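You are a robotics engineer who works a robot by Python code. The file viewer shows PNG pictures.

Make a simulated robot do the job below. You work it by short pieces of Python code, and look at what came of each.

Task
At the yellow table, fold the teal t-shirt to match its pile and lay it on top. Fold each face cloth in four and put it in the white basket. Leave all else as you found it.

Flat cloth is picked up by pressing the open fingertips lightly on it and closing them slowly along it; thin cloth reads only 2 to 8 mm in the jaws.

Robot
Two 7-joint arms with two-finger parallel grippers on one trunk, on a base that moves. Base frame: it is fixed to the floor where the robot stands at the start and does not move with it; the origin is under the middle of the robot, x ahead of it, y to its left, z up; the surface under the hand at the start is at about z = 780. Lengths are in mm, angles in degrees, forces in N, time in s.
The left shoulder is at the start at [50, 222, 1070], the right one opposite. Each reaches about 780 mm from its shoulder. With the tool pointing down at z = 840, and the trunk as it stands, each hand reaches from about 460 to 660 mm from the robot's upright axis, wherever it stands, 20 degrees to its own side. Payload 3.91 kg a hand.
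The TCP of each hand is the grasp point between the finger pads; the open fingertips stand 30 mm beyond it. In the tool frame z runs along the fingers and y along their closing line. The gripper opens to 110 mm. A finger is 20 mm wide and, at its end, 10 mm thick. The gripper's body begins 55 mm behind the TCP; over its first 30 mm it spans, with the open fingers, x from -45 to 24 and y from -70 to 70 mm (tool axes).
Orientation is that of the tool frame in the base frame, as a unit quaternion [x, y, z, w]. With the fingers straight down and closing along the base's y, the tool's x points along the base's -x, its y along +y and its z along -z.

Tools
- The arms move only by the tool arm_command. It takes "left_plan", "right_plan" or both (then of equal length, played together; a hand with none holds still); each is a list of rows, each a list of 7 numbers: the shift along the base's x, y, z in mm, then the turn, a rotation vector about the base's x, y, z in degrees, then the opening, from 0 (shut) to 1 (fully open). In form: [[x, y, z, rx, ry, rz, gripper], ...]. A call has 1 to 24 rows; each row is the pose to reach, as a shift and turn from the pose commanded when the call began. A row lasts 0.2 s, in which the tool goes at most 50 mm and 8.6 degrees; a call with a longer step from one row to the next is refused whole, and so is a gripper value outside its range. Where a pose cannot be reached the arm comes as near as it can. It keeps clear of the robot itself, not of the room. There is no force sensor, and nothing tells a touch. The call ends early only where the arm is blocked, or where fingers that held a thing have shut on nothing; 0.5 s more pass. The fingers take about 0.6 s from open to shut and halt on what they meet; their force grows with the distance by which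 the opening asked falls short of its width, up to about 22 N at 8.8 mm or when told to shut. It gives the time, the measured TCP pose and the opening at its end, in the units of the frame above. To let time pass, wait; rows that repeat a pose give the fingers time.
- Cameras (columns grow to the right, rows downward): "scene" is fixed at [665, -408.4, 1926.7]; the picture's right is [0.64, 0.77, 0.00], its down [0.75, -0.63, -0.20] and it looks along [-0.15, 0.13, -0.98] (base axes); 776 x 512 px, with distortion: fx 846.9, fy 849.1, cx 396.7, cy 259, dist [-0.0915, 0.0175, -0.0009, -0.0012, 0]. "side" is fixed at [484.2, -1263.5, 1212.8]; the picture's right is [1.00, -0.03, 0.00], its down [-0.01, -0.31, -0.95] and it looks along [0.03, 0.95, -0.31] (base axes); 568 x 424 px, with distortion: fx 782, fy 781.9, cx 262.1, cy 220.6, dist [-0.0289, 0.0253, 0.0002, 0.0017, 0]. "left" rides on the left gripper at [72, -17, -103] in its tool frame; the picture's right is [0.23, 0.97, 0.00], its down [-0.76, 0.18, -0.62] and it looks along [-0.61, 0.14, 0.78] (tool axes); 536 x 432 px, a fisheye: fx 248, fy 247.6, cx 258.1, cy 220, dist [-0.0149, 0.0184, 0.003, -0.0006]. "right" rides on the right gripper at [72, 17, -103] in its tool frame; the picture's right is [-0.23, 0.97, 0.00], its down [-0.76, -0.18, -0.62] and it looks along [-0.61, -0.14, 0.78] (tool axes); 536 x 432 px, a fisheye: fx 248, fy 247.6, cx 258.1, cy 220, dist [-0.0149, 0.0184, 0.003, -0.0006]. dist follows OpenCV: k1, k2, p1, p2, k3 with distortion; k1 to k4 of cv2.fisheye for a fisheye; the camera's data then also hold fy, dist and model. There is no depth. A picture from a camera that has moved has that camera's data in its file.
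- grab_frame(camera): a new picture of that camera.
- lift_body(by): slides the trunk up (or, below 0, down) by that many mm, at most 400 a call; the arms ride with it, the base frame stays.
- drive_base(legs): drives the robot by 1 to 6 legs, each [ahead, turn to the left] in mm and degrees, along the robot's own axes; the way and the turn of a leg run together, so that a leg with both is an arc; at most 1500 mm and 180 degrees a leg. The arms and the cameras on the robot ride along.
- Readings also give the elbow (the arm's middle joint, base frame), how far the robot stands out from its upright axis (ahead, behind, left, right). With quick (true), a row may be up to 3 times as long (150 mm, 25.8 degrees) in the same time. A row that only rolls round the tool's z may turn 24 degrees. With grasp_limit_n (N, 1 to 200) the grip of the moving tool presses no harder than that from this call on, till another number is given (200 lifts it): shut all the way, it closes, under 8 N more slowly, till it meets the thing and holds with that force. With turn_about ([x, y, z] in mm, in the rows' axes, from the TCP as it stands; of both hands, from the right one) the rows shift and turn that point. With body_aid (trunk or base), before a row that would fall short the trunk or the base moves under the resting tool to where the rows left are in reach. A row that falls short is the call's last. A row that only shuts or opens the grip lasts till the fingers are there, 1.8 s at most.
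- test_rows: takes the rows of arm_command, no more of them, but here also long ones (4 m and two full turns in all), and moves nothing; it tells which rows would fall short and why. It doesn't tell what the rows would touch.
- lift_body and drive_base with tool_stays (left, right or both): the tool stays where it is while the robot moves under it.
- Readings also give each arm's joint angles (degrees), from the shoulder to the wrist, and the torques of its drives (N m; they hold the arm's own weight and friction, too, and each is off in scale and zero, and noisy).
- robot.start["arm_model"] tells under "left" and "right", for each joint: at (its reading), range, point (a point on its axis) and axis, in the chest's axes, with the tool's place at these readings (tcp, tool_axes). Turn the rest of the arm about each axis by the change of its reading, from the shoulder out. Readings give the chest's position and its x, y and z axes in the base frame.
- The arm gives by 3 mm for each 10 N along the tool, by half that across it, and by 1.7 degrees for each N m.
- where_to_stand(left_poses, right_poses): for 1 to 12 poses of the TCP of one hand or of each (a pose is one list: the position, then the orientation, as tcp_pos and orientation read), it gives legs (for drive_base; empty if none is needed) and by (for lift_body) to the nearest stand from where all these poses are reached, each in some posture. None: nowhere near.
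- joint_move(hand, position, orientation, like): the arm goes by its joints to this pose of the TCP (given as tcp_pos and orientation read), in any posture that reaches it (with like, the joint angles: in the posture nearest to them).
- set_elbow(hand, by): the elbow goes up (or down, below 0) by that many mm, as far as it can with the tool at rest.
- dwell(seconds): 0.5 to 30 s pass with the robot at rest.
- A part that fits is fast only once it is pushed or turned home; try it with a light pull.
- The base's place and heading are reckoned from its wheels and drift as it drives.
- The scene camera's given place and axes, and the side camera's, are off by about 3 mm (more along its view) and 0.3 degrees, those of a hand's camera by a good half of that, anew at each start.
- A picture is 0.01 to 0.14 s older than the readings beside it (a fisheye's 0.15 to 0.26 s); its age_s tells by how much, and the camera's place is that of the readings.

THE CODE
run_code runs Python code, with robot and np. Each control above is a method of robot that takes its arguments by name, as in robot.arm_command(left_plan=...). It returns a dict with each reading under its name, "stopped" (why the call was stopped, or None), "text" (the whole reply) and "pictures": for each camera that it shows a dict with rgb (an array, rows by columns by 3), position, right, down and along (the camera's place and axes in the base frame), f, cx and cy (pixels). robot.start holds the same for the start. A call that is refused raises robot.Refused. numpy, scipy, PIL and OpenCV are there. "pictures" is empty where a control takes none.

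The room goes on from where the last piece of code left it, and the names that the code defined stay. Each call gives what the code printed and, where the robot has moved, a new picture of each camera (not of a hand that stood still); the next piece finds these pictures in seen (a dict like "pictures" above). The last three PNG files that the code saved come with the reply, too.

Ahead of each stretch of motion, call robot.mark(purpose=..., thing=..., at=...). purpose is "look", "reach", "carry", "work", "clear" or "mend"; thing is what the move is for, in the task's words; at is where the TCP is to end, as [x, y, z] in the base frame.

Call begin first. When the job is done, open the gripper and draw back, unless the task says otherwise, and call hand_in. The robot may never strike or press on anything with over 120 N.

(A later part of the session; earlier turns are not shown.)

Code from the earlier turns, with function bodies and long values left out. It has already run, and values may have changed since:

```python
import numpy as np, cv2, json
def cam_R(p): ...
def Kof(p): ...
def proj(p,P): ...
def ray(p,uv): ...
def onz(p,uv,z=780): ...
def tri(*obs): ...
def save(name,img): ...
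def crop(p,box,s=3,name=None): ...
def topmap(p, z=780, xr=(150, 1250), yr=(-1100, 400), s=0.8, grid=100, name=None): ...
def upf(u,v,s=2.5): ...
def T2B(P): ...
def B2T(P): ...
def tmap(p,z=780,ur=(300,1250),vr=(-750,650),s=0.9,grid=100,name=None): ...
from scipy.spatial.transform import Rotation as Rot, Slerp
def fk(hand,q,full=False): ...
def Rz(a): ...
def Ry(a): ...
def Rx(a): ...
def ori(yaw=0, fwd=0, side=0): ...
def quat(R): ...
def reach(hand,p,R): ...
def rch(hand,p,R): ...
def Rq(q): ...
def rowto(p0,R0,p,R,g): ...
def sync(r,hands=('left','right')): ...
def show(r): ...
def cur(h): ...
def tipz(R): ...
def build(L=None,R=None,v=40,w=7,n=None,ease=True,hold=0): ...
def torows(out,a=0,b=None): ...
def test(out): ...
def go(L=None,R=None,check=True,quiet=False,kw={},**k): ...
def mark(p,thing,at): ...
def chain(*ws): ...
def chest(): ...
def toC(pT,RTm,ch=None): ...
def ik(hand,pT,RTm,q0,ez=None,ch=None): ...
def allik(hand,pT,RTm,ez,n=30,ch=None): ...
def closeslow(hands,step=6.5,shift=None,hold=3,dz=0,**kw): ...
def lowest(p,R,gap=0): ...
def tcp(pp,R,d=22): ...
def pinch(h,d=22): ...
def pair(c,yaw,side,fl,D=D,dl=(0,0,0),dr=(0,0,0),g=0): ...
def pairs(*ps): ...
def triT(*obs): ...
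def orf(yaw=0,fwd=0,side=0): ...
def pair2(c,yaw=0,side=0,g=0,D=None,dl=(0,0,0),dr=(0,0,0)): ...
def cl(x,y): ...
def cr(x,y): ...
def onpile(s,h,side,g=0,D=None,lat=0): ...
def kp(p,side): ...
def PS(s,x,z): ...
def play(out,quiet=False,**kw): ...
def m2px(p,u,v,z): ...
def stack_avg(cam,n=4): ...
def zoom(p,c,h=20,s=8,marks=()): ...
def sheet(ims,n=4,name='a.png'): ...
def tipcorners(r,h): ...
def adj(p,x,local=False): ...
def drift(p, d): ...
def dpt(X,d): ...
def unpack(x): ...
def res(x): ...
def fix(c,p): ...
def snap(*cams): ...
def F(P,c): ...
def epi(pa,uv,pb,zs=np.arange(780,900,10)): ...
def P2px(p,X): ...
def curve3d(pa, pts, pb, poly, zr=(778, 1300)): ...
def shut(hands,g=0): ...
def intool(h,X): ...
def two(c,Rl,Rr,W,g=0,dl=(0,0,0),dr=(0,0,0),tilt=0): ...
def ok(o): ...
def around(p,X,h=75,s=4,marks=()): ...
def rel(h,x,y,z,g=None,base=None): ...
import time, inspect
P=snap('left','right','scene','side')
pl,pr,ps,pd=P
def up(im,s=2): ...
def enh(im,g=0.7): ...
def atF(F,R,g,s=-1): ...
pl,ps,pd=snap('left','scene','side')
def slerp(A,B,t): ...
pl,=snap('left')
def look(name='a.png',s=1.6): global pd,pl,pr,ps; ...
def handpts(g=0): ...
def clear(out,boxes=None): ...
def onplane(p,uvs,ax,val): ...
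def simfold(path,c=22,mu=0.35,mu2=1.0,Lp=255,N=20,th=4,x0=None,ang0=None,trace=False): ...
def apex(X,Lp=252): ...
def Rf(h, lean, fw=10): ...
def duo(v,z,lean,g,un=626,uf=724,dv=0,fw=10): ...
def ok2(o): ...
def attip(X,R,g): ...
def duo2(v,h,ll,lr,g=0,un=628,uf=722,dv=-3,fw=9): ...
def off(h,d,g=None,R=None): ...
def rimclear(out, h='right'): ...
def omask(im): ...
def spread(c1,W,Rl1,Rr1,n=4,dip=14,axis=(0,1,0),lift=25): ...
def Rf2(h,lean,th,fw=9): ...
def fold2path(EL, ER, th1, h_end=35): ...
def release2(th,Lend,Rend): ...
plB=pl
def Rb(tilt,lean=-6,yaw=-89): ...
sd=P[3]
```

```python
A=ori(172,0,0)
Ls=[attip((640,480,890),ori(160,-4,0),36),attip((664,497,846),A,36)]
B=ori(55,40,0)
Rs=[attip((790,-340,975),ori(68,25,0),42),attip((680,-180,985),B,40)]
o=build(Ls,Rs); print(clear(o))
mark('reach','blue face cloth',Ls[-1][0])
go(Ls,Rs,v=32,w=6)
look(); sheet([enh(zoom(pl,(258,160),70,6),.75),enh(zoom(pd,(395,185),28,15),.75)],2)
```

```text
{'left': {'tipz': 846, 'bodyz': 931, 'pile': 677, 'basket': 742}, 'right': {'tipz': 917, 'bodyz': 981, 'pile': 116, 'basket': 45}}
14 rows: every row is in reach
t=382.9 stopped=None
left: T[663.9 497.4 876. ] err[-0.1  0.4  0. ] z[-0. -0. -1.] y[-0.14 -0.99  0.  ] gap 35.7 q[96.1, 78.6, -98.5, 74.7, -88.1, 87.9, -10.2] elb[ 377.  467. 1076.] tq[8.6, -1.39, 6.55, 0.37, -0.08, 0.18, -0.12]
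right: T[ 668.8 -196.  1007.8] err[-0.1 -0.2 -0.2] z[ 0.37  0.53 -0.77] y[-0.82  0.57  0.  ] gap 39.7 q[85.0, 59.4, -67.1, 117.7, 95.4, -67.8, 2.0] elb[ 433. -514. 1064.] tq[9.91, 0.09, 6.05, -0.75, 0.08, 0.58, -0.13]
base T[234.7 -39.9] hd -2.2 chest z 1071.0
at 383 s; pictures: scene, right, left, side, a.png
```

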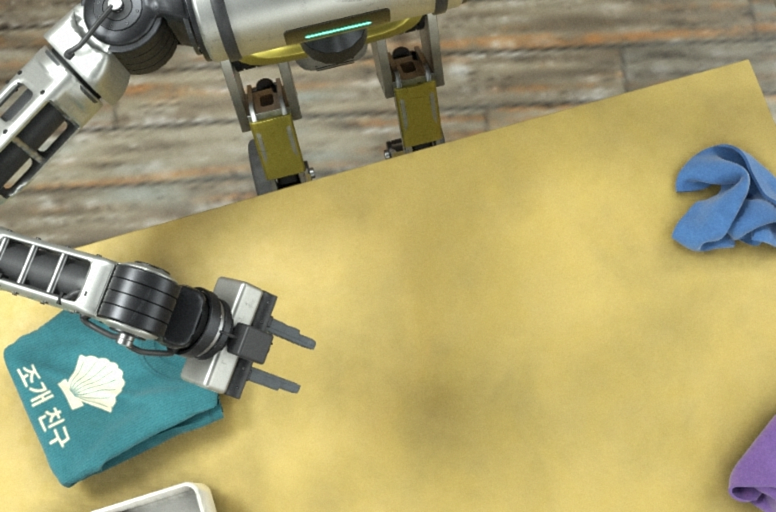

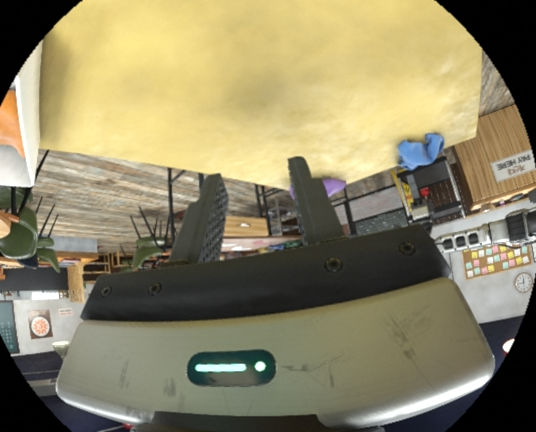

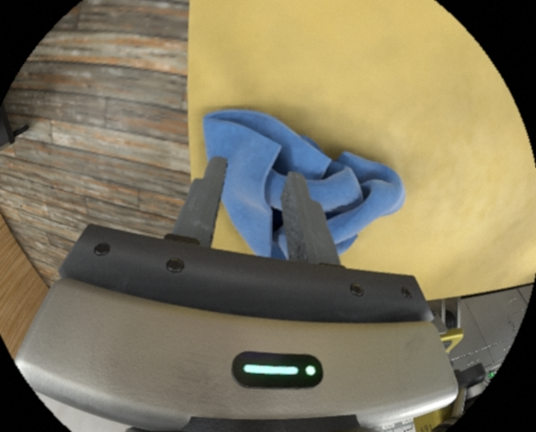

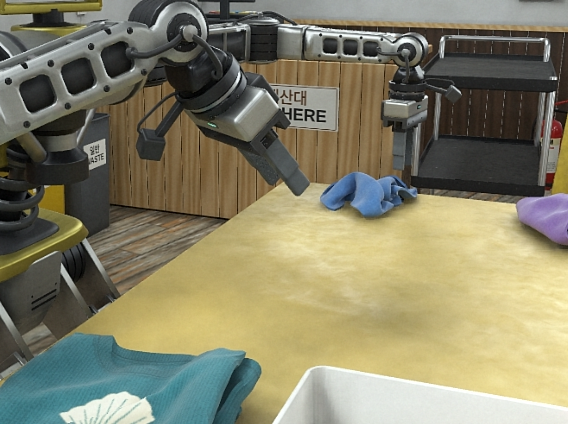

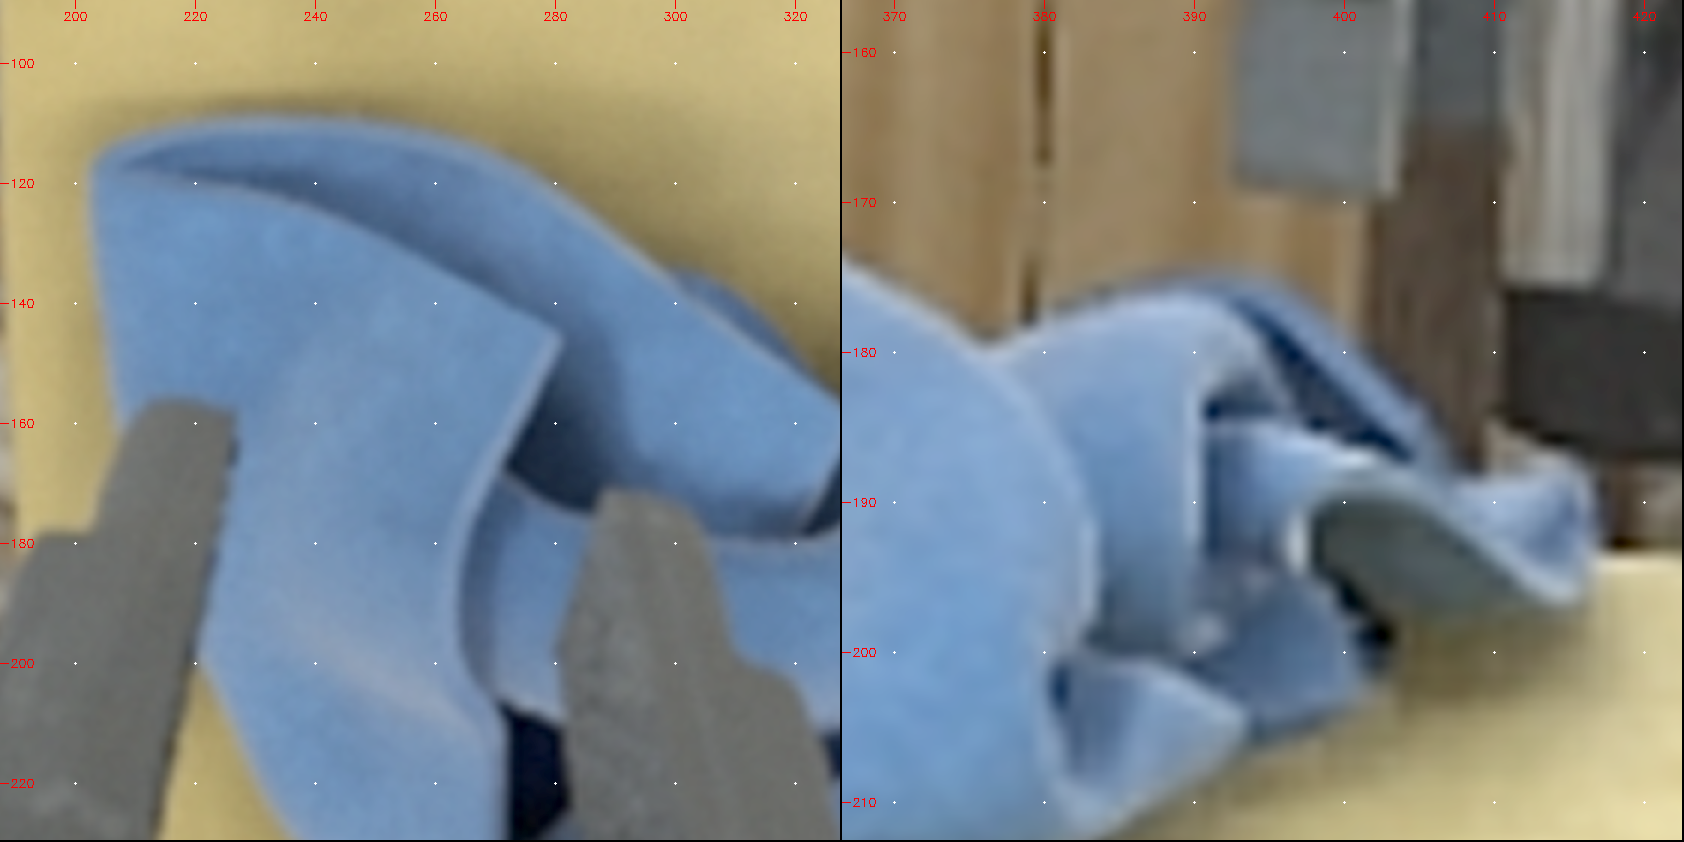

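```python
print('corner',triT((pl,(280,145.5)),(plB,(170,94)),(pd,(406,189))),triT((pl,(280,145.5)),(plB,(170,94))))
ea=[(170,94),(170,105),(169.5,117),(173,127),(180,136),(190,143),(200,147),(210,154)]
print('ea',curve3d(pl,[(275,157),(269,168),(264,180),(263,195),(268,207)],plB,ea,(780,850)))
eb=[(169,94),(156,101),(143,107),(131,113)]
print('eb',curve3d(pl,[(262,135),(245,126),(225,120),(207,117)],plB,eb,(780,850)))
low=[(129,114),(140,103),(152,92),(165,84),(180,81),(195,78),(210,77)]
print('low',curve3d(pl,[(225,110),(250,110),(270,115),(290,129),(310,145),(327,157)],plB,low,(780,850)))
lump=[(173,114),(185,109),(200,100),(215,88),(233,75)]
print('lump',curve3d(pl,[(271,167),(280,174),(300,178),(320,179)],plB,lump,(780,850)))
```

```text
corner (array([677.4, 481.2, 807.7]), [[-1.4, -3.6], [1.1, -0.6], [-1.2, -0.9]]) (array([676.8, 480.7, 813.5]), [[-0.2, 0.1], [0.0, -0.1]])
ea [[6.694e+02 4.835e+02 8.178e+02 1.000e-01]
 [6.620e+02 4.871e+02 8.214e+02 1.000e-01]
 [6.539e+02 4.899e+02 8.249e+02 0.000e+00]
 [6.436e+02 4.896e+02 8.287e+02 0.000e+00]
 [6.400e+02 4.859e+02 8.381e+02 1.000e-01]]
eb [[6.797e+02 4.935e+02 8.023e+02 1.000e-01]
 [6.827e+02 5.067e+02 7.922e+02 1.000e-01]
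 [6.857e+02 5.226e+02 7.892e+02 2.000e-01]
 [6.878e+02 5.368e+02 7.896e+02 8.000e-01]]
low [[6.924e+02 5.237e+02 7.829e+02 1.000e-01]
 [6.942e+02 5.039e+02 7.849e+02 2.000e-01]
 [6.926e+02 4.883e+02 7.894e+02 1.000e-01]
 [6.858e+02 4.730e+02 7.993e+02 2.000e-01]
 [6.794e+02 4.588e+02 8.120e+02 1.000e-01]
 [6.726e+02 4.448e+02 8.144e+02 1.000e-01]]
lump [[6.578e+02 4.846e+02 8.109e+02 1.000e-01]
 [6.565e+02 4.782e+02 8.185e+02 1.000e-01]
 [6.559e+02 4.635e+02 8.207e+02 1.000e-01]
 [6.572e+02 4.485e+02 8.214e+02 0.000e+00]]
at 383 s; pictures: none, as the robot has not moved
```

```python
A=ori(163,24,0); xax=A[:,0]
# lean about the tool's x so that the fingers point a little toward +v
for s in (12,-12):
    M=Rot.from_rotvec(np.radians(s)*xax).as_matrix()@A
    if M[1,2]>A[1,2]: A2=M
A=A2; print(A.round(2))
T=np.array([670.7,503.7,803.6])+2*A[:,1]+3*A[:,0]
Ls=[attip(T-A[:,2]*36+A[:,1]*1,A,40),attip(T,A,40)]
mark('reach','blue face cloth',Ls[-1][0])
go(L=Ls,v=12,w=5)
look(); sheet([enh(zoom(pl,(258,175),70,6),.75),enh(zoom(pd,(400,185),28,15),.75)],2)
```

```text
[[ 0.87 -0.37 -0.32]
 [-0.27 -0.91  0.32]
 [-0.41 -0.19 -0.89]]
11 rows: every row is in reach
t=385.6 stopped=None
left: T[681.8 491.7 828.8] err[-0.4  0.1 -0. ] z[-0.32  0.32 -0.89] y[-0.37 -0.91 -0.19] gap 38.6 q[92.4, 59.9, -109.9, 62.0, -98.0, 95.2, -15.5] elb[ 464.  424. 1070.] tq[12.42, -0.84, 5.12, -0.48, -0.39, 0.55, -0.06]
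right: T[ 669.  -196.4 1008.2] err[ 0.1 -0.6  0.2] z[ 0.37  0.53 -0.77] y[-0.82  0.57  0.  ] gap 39.7 q[85.2, 59.3, -67.0, 117.5, 95.7, -68.1, 1.8] elb[ 433. -514. 1064.] tq[10.15, 0.43, 5.79, -0.49, 0.04, 0.67, -0.08]
base T[234.7 -39.9] hd -2.2 chest z 1069.9
at 386 s; pictures: scene, left, side, a.png
```

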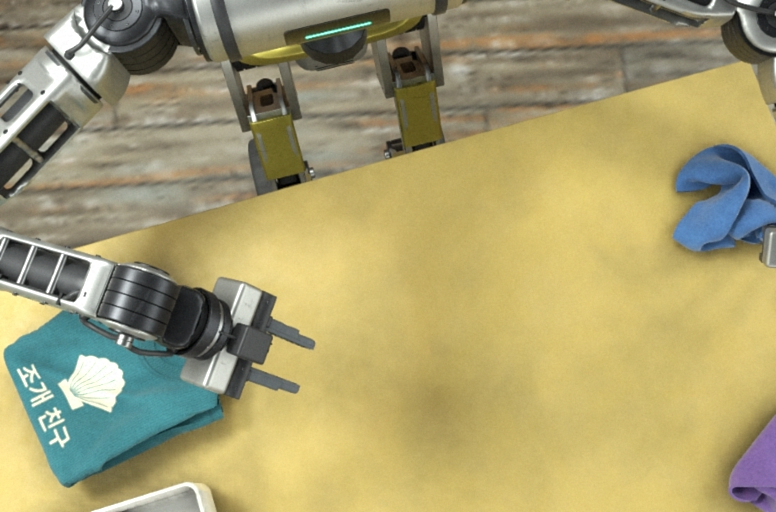

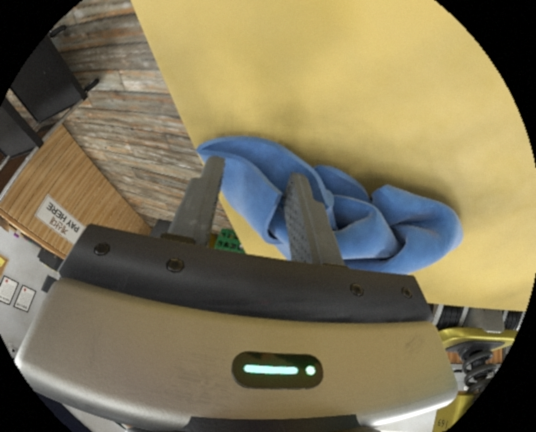

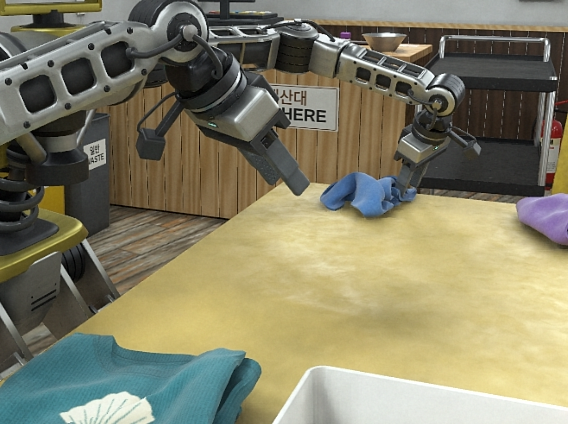

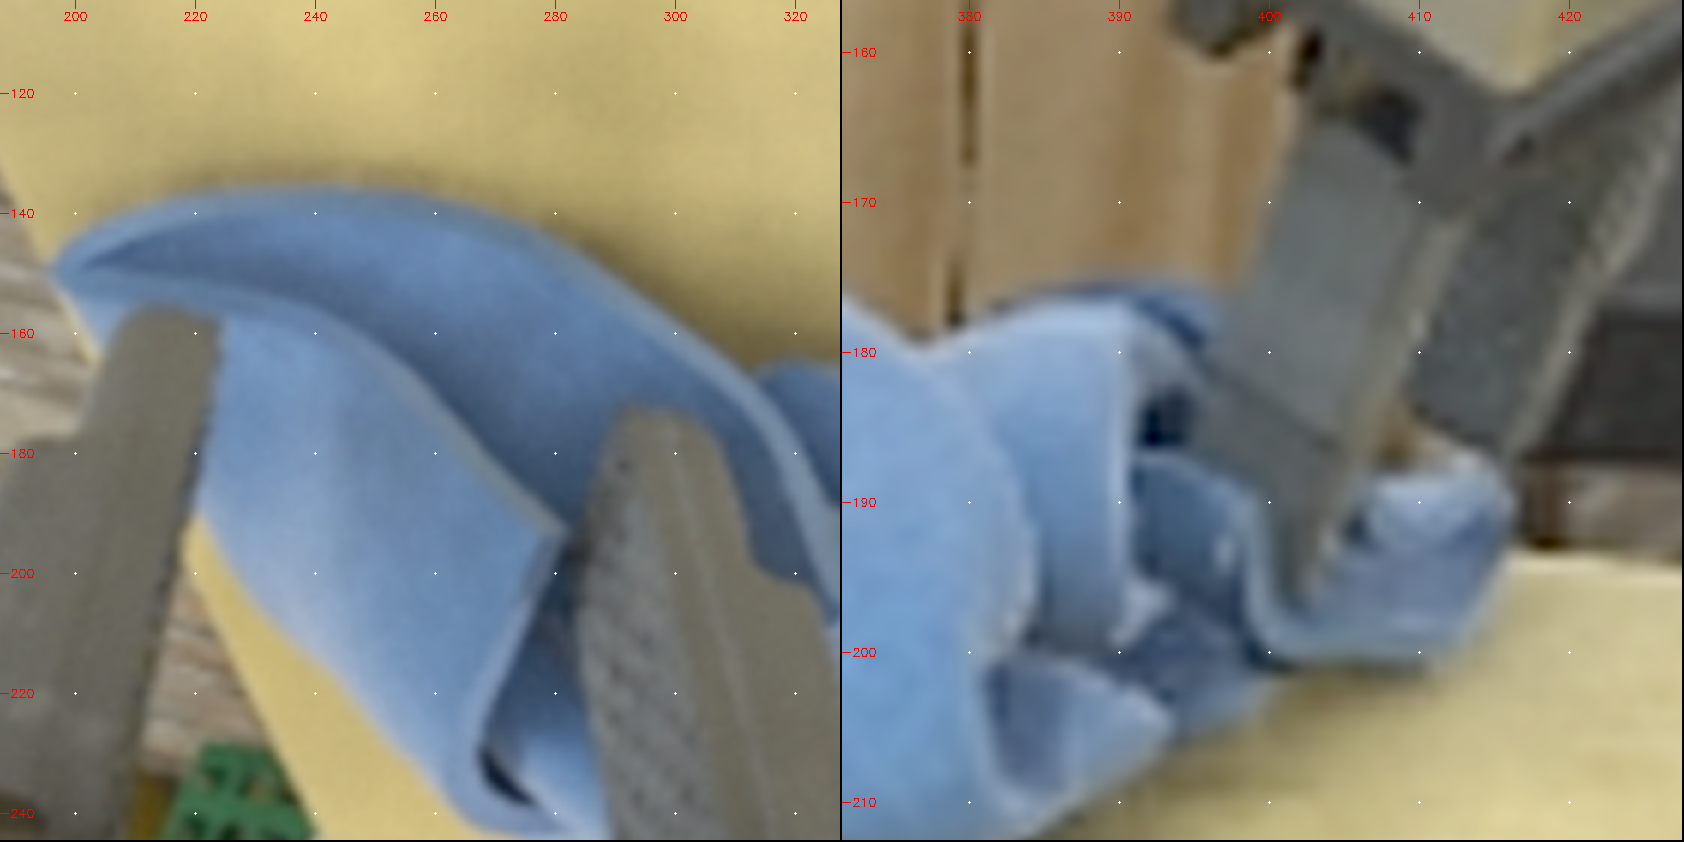

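```python
for uv,us in [((281,192),(680,677,673,669)),((268,225),(660,655,650)),((255,163),(685,681,677))]:
    for u in us:
        X=onplane(pl,[uv],0,u)[0]; print(uv,X.round(),intool('left',X))
```

```text
(281, 192) [680. 481. 813.] [[ 7.4 13.5 11.5]]
(281, 192) [677. 482. 811.] [[ 5.5 14.3 14.7]]
(281, 192) [673. 483. 808.] [[ 2.9 15.4 19.1]]
(281, 192) [669. 484. 805.] [[ 0.4 16.5 23.4]]
(268, 225) [660. 488. 823.] [[-16.3  12.3  10.8]]
(268, 225) [655. 490. 821.] [[-19.9  13.4  15.3]]
(268, 225) [650. 491. 818.] [[-23.5  14.5  19.8]]
(255, 163) [685. 500. 798.] [[12.9 -2.5 29.2]]
(255, 163) [681. 501. 794.] [[10.4 -2.  34.4]]
(255, 163) [677. 503. 790.] [[ 8.  -1.4 39.6]]
at 386 s; pictures: none, as the robot has not moved
```

```python
p,Rm,g=cur('left')
closeslow(['left'],hold=0,shift={'left':Rm@np.array([-3,6,4.])})
a=snap('left')[0]
mark('carry','blue face cloth',cur('left')[0]+[0,-15,40])
go(L=[off('left',(3,-14,34),0)],v=12)
look(); sheet([enh(zoom(a,(258,175),70,6),.75),enh(zoom(pl,(258,175),70,6),.75)],2); save('b.png',enh(zoom(pd,(390,178),40,12),.75))
```

```text
t=387.1 stopped=None
left: T[675.9 488.7 825. ] err[-0.2  0.5 -0.3] z[-0.32  0.32 -0.89] y[-0.37 -0.91 -0.19] gap 2.9 q[92.3, 61.1, -110.0, 64.6, -98.2, 95.0, -14.1] elb[ 458.  428. 1069.] tq[11.58, -0.79, 5.2, -0.41, -0.3, 0.6, -0.13]
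right: T[ 669.  -196.3 1008.2] err[ 0.  -0.5  0.2] z[ 0.37  0.53 -0.77] y[-0.82  0.57  0.  ] gap 39.7 q[85.2, 59.3, -67.0, 117.5, 95.7, -68.1, 1.8] elb[ 433. -514. 1064.] tq[10.07, 0.43, 5.69, -0.52, 0.01, 0.68, -0.06]
base T[234.7 -39.9] hd -2.2 chest z 1069.9
5 rows: every row is in reach
t=388.4 stopped=None
left: T[678.7 473.9 859.7] err[-0.4 -0.4  0.4] z[-0.32  0.32 -0.89] y[-0.37 -0.91 -0.19] gap 2.9 q[96.3, 61.6, -108.6, 68.0, -98.5, 100.5, -12.5] elb[ 456.  429. 1081.] tq[12.65, -1.54, 5.74, -0.45, -0.29, 0.68, -0.14]
right: T[ 669.  -196.3 1008.2] err[ 0.  -0.5  0.2] z[ 0.37  0.53 -0.77] y[-0.82  0.57  0.  ] gap 39.7 q[85.2, 59.3, -67.0, 117.5, 95.7, -68.1, 1.8] elb[ 433. -514. 1064.] tq[10.21, 0.53, 5.74, -0.76, 0.01, 0.67, -0.08]
base T[234.7 -39.9] hd -2.2 chest z 1069.9
at 388 s; pictures: scene, left, side, a.png, b.png
```

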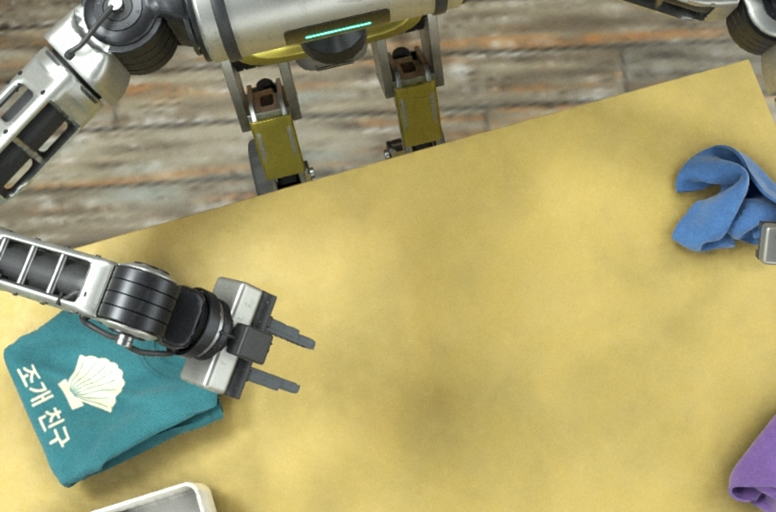

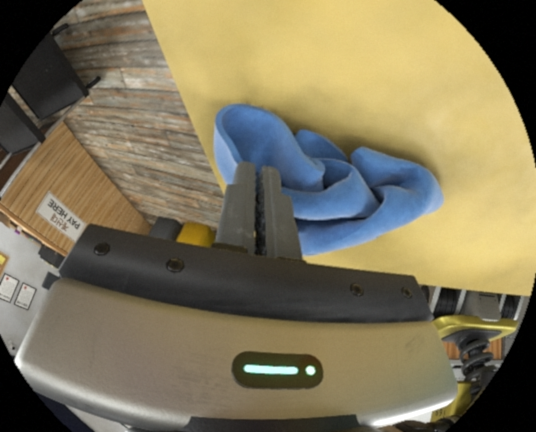

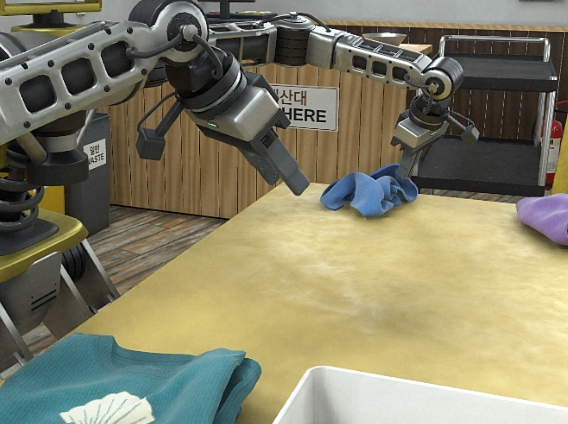

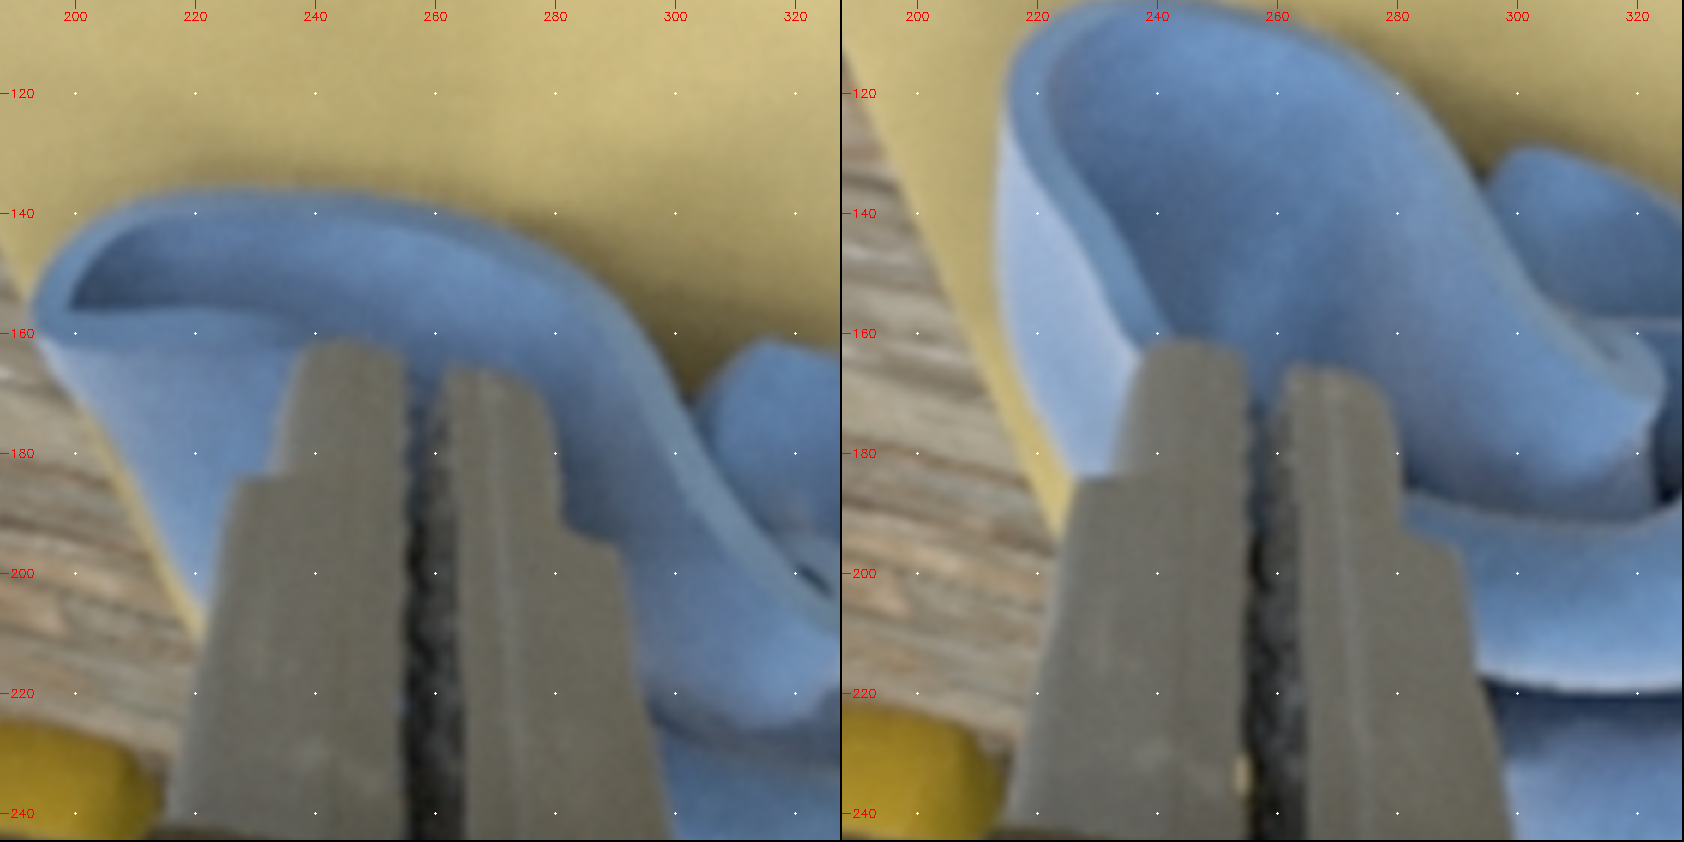

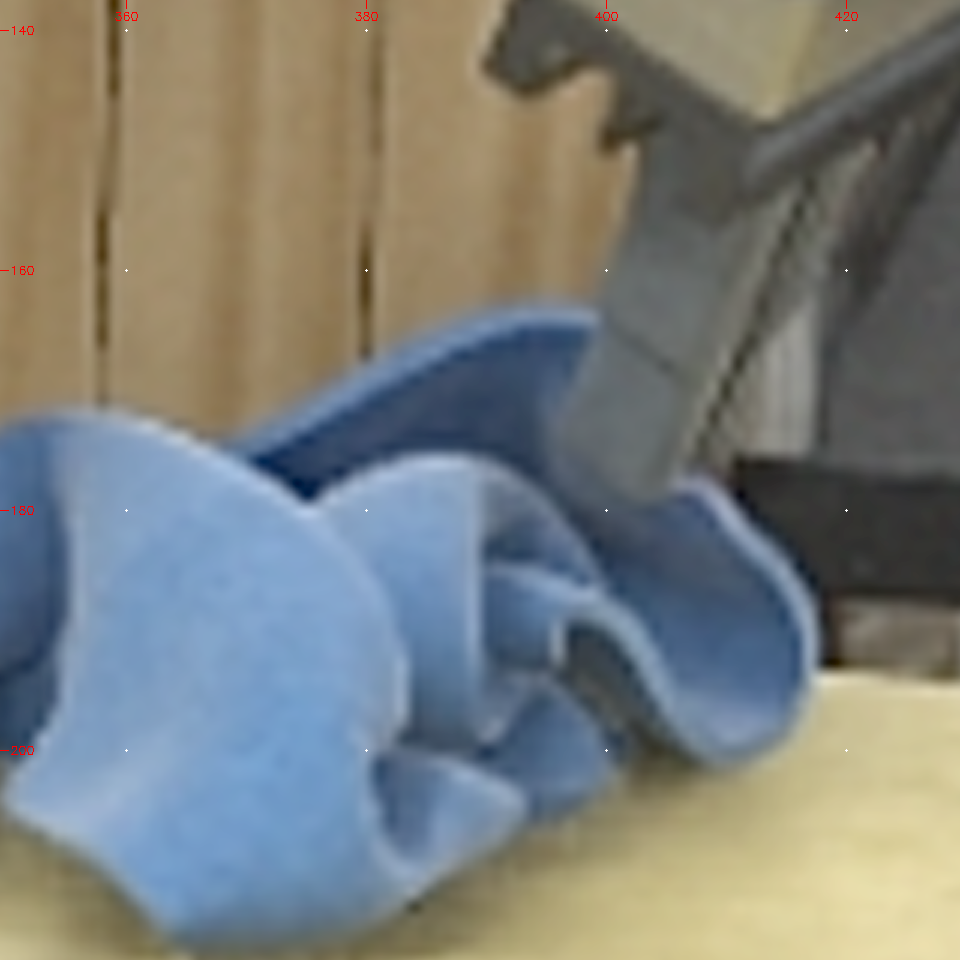

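```python
A2=ori(108,-50,0); A0=cur('left')[1]
W=[((672,410,940),.25),((665,250,1085),.6),((660,70,1172),1)]
Ls=[(tcp(p,slerp(A0,A2,t)),slerp(A0,A2,t),0) for p,t in W]
mark('carry','blue face cloth',Ls[-1][0])
go(L=Ls,v=28,w=5,hold=2)
time.sleep(3)
look(); sheet([enh(zoom(pd,(335,135),135,3),.8),enh(zoom(ps,(495,280),67,6),.8)],2)
```

```text
23 rows: every row is in reach
t=393.1 stopped=None
left: T[ 654.7   86.3 1185.9] err[-0.1  0.2 -0.2] z[ 0.24 -0.73 -0.64] y[-0.95 -0.31 -0.  ] gap 2.6 q[115.2, 56.5, -75.0, 101.5, -53.0, 72.8, -14.6] elb[ 458.  414. 1152.] tq[11.04, -3.24, 6.51, -1.67, 0.19, -0.42, -0.16]
right: T[ 669.  -196.3 1008.3] err[ 0.  -0.5  0.3] z[ 0.37  0.53 -0.77] y[-0.82  0.57  0.  ] gap 39.7 q[85.2, 59.3, -67.0, 117.5, 95.7, -68.0, 1.8] elb[ 433. -514. 1064.] tq[10.58, 0.14, 5.9, -0.78, 0.02, 0.68, -0.06]
base T[234.7 -39.9] hd -2.2 chest z 1070.1
at 396 s; pictures: scene, left, side, a.png
```

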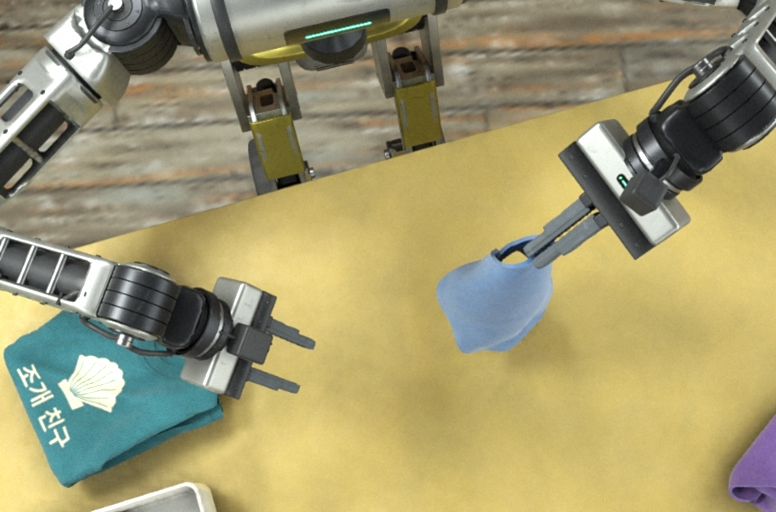

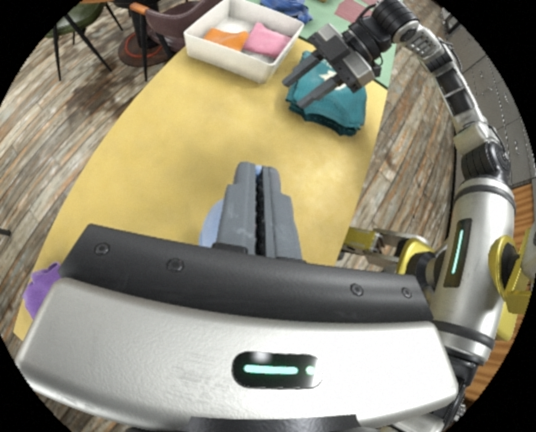

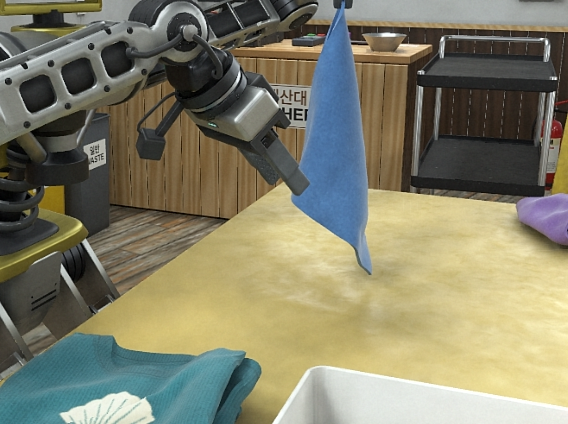

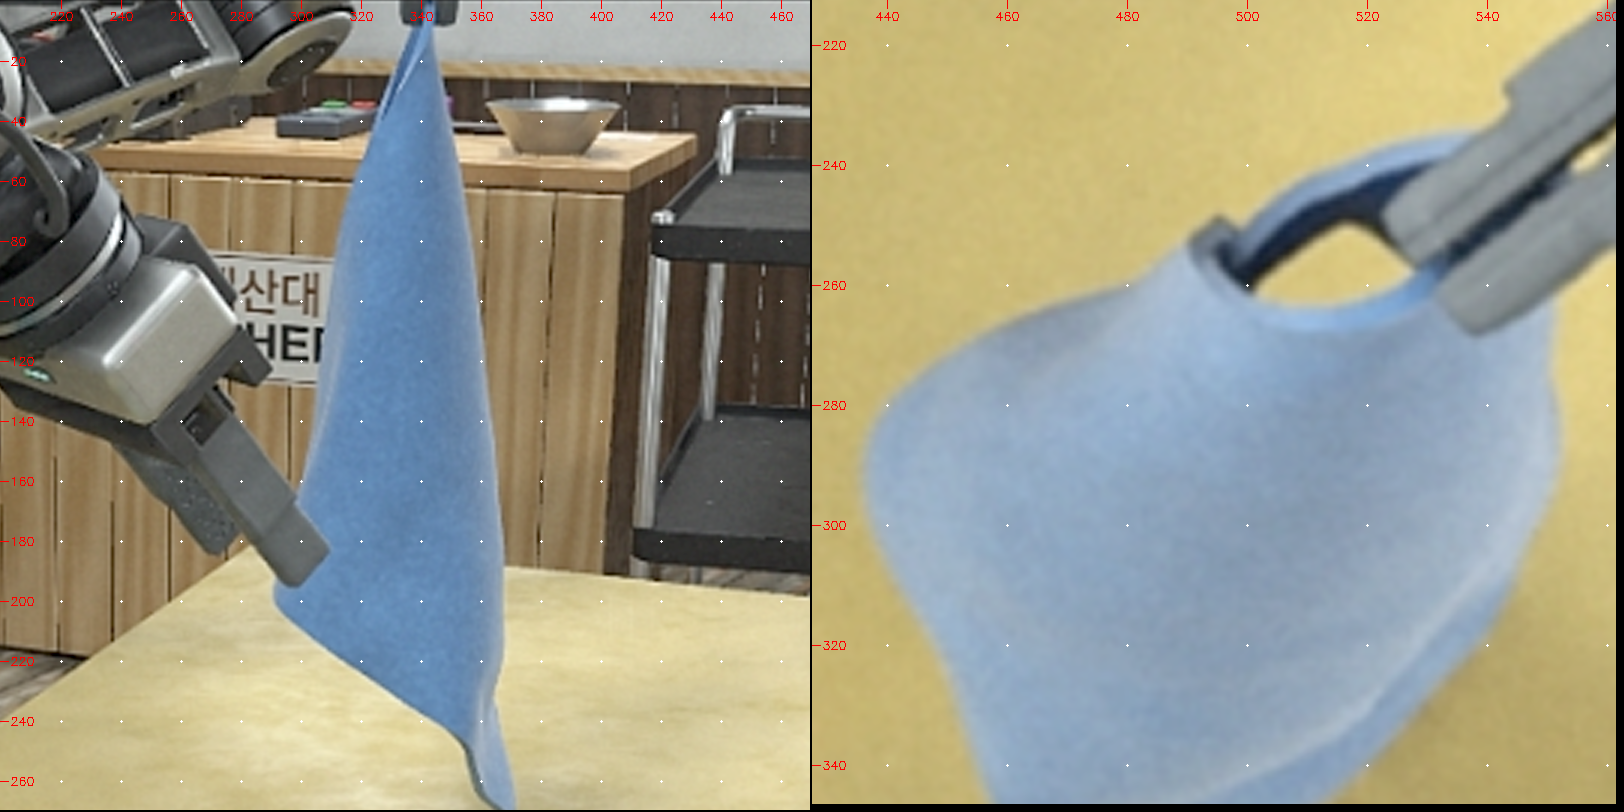

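```python
time.sleep(3); look()
sheet([enh(zoom(ps,(505,255),30,14),.7),enh(zoom(pr,(300,170),105,4),.8)],2)
```

```text
at 398 s; pictures: a.png
```

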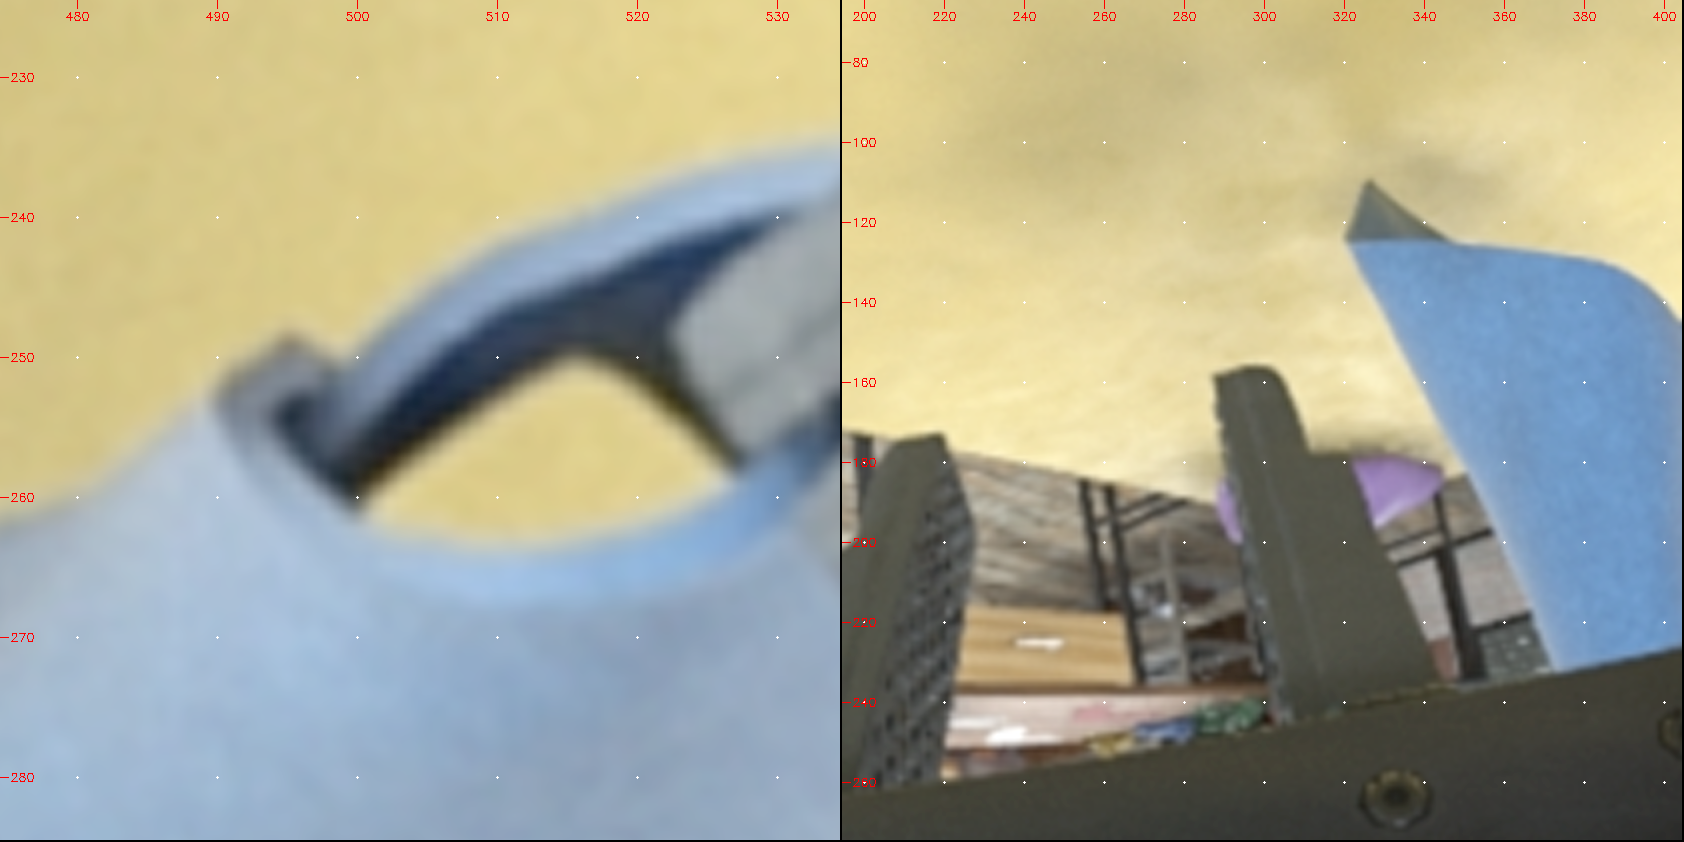

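```python
for yaw,fw in [(190,-48),(185,-50),(178,-50)]:
    A3=ori(yaw,fw,0); Ls=[(tcp((715,45,1172),A3),A3,0)]
    v,t=ok2(build(L=Ls,v=20,w=4)); print(yaw,t)
    if v: break
mark('work','blue face cloth',Ls[-1][0])
go(L=Ls,v=20,w=4.5,hold=2)
time.sleep(3.3)
look(); sheet([enh(zoom(pd,(375,135),135,3),.75),enh(zoom(ps,(500,330),67,6),.8)],2); save('b.png',enh(zoom(pr,(320,160),105,4),.8))
```

```text
190 23 rows: every row is in reach
22 rows: every row is in reach
t=402.4 stopped=None
left: T[ 698.6   42.8 1186.6] err[-0.3  0.7 -0.1] z[ 0.73  0.13 -0.67] y[ 0.17 -0.99 -0.  ] gap 2.6 q[136.8, 27.0, -96.6, 102.6, -94.4, 92.0, 83.7] elb[ 483.  293. 1270.] tq[11.4, -0.26, 5.48, -3.2, -0.8, 0.2, -0.14]
right: T[ 668.9 -196.2 1008.2] err[-0.  -0.4  0.2] z[ 0.36  0.53 -0.77] y[-0.82  0.57  0.  ] gap 39.7 q[85.0, 59.4, -67.1, 117.6, 95.5, -67.8, 1.8] elb[ 433. -514. 1065.] tq[10.05, 0.86, 5.87, -0.59, 0.04, 0.64, -0.07]
base T[234.7 -39.9] hd -2.2 chest z 1071.7
at 404 s; pictures: scene, left, side, a.png, b.png
```

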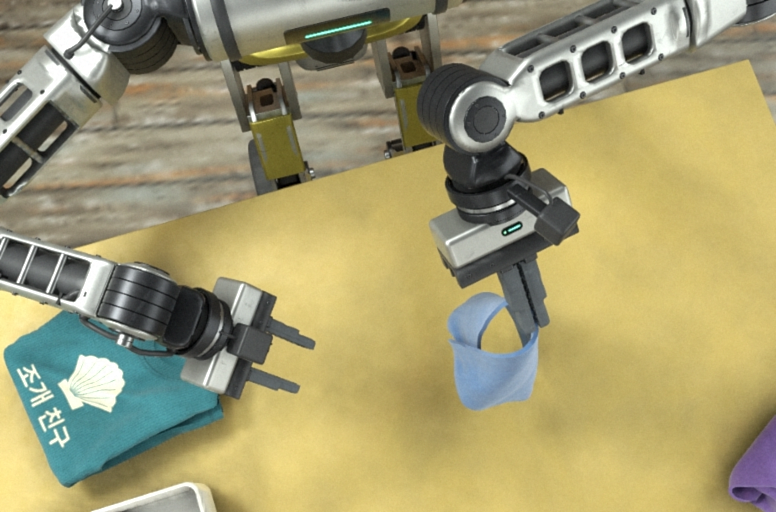

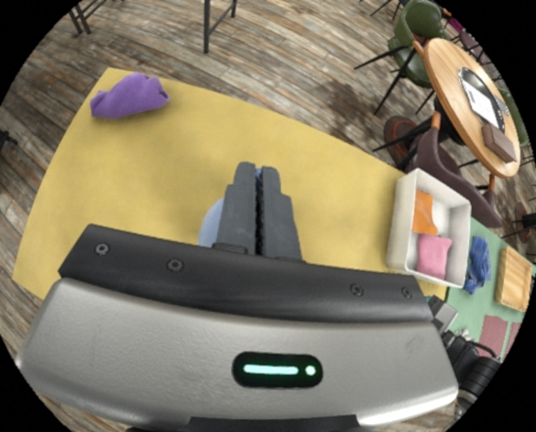

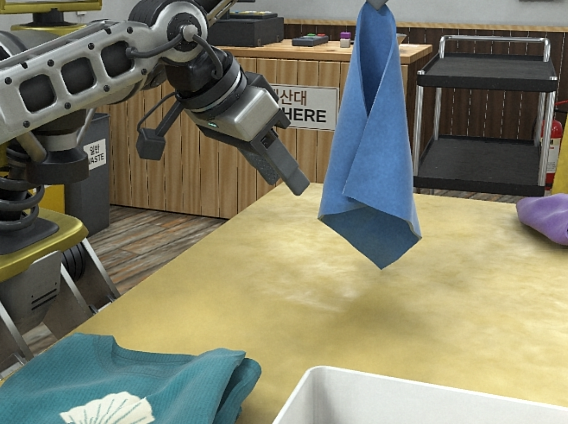

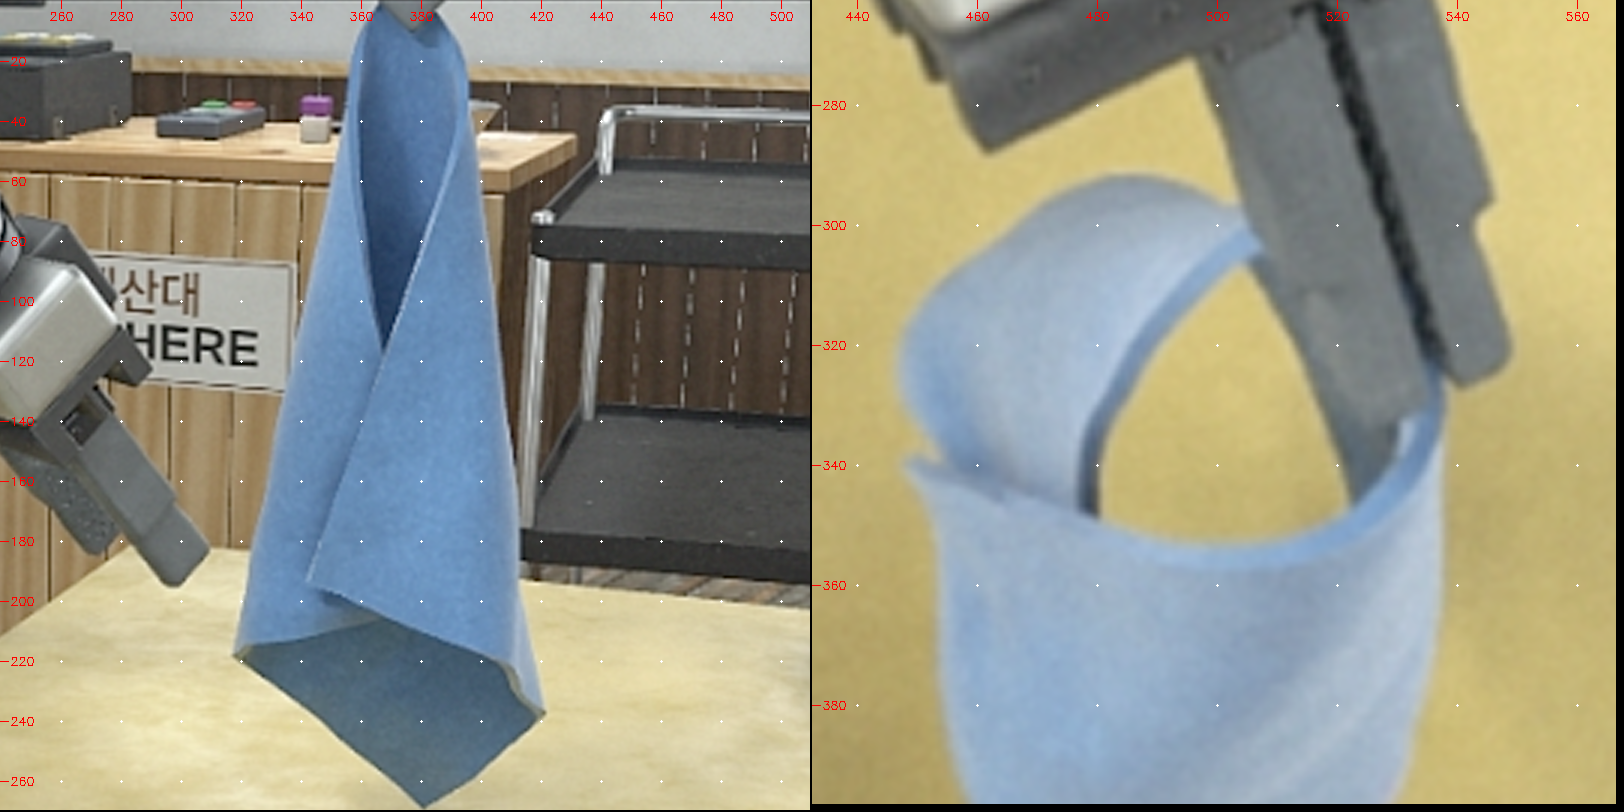

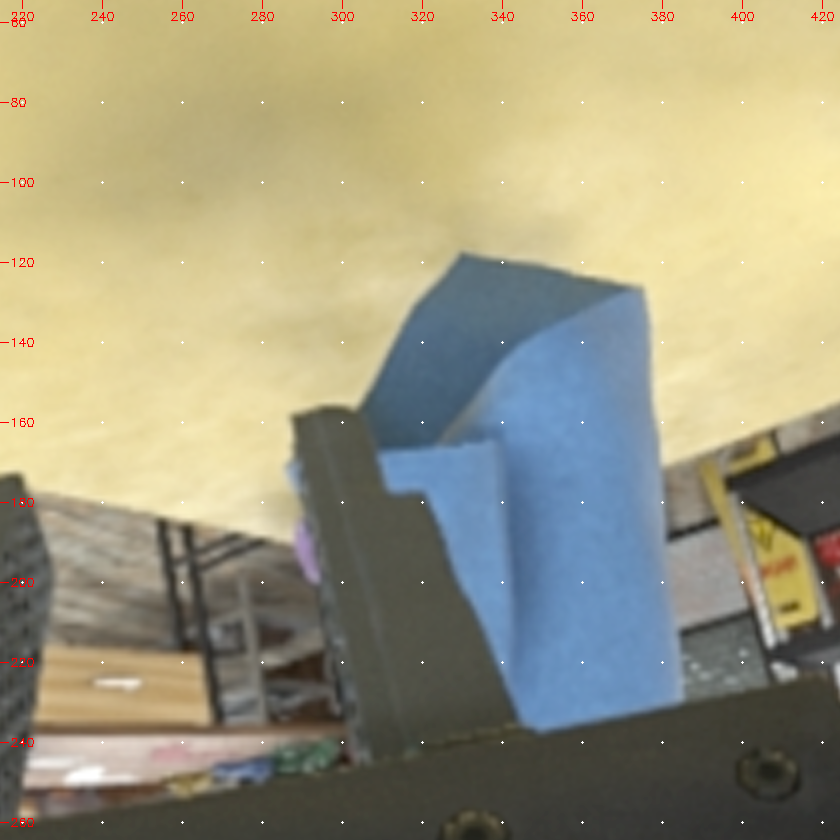

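```python
time.sleep(3.3); look()
sheet([enh(zoom(pd,(365,175),60,7),.7),enh(zoom(ps,(480,345),42,10),.7)],2); save('b.png',enh(zoom(pr,(335,175),55,8),.7))
```

```text
at 404 s; pictures: a.png, b.png
```

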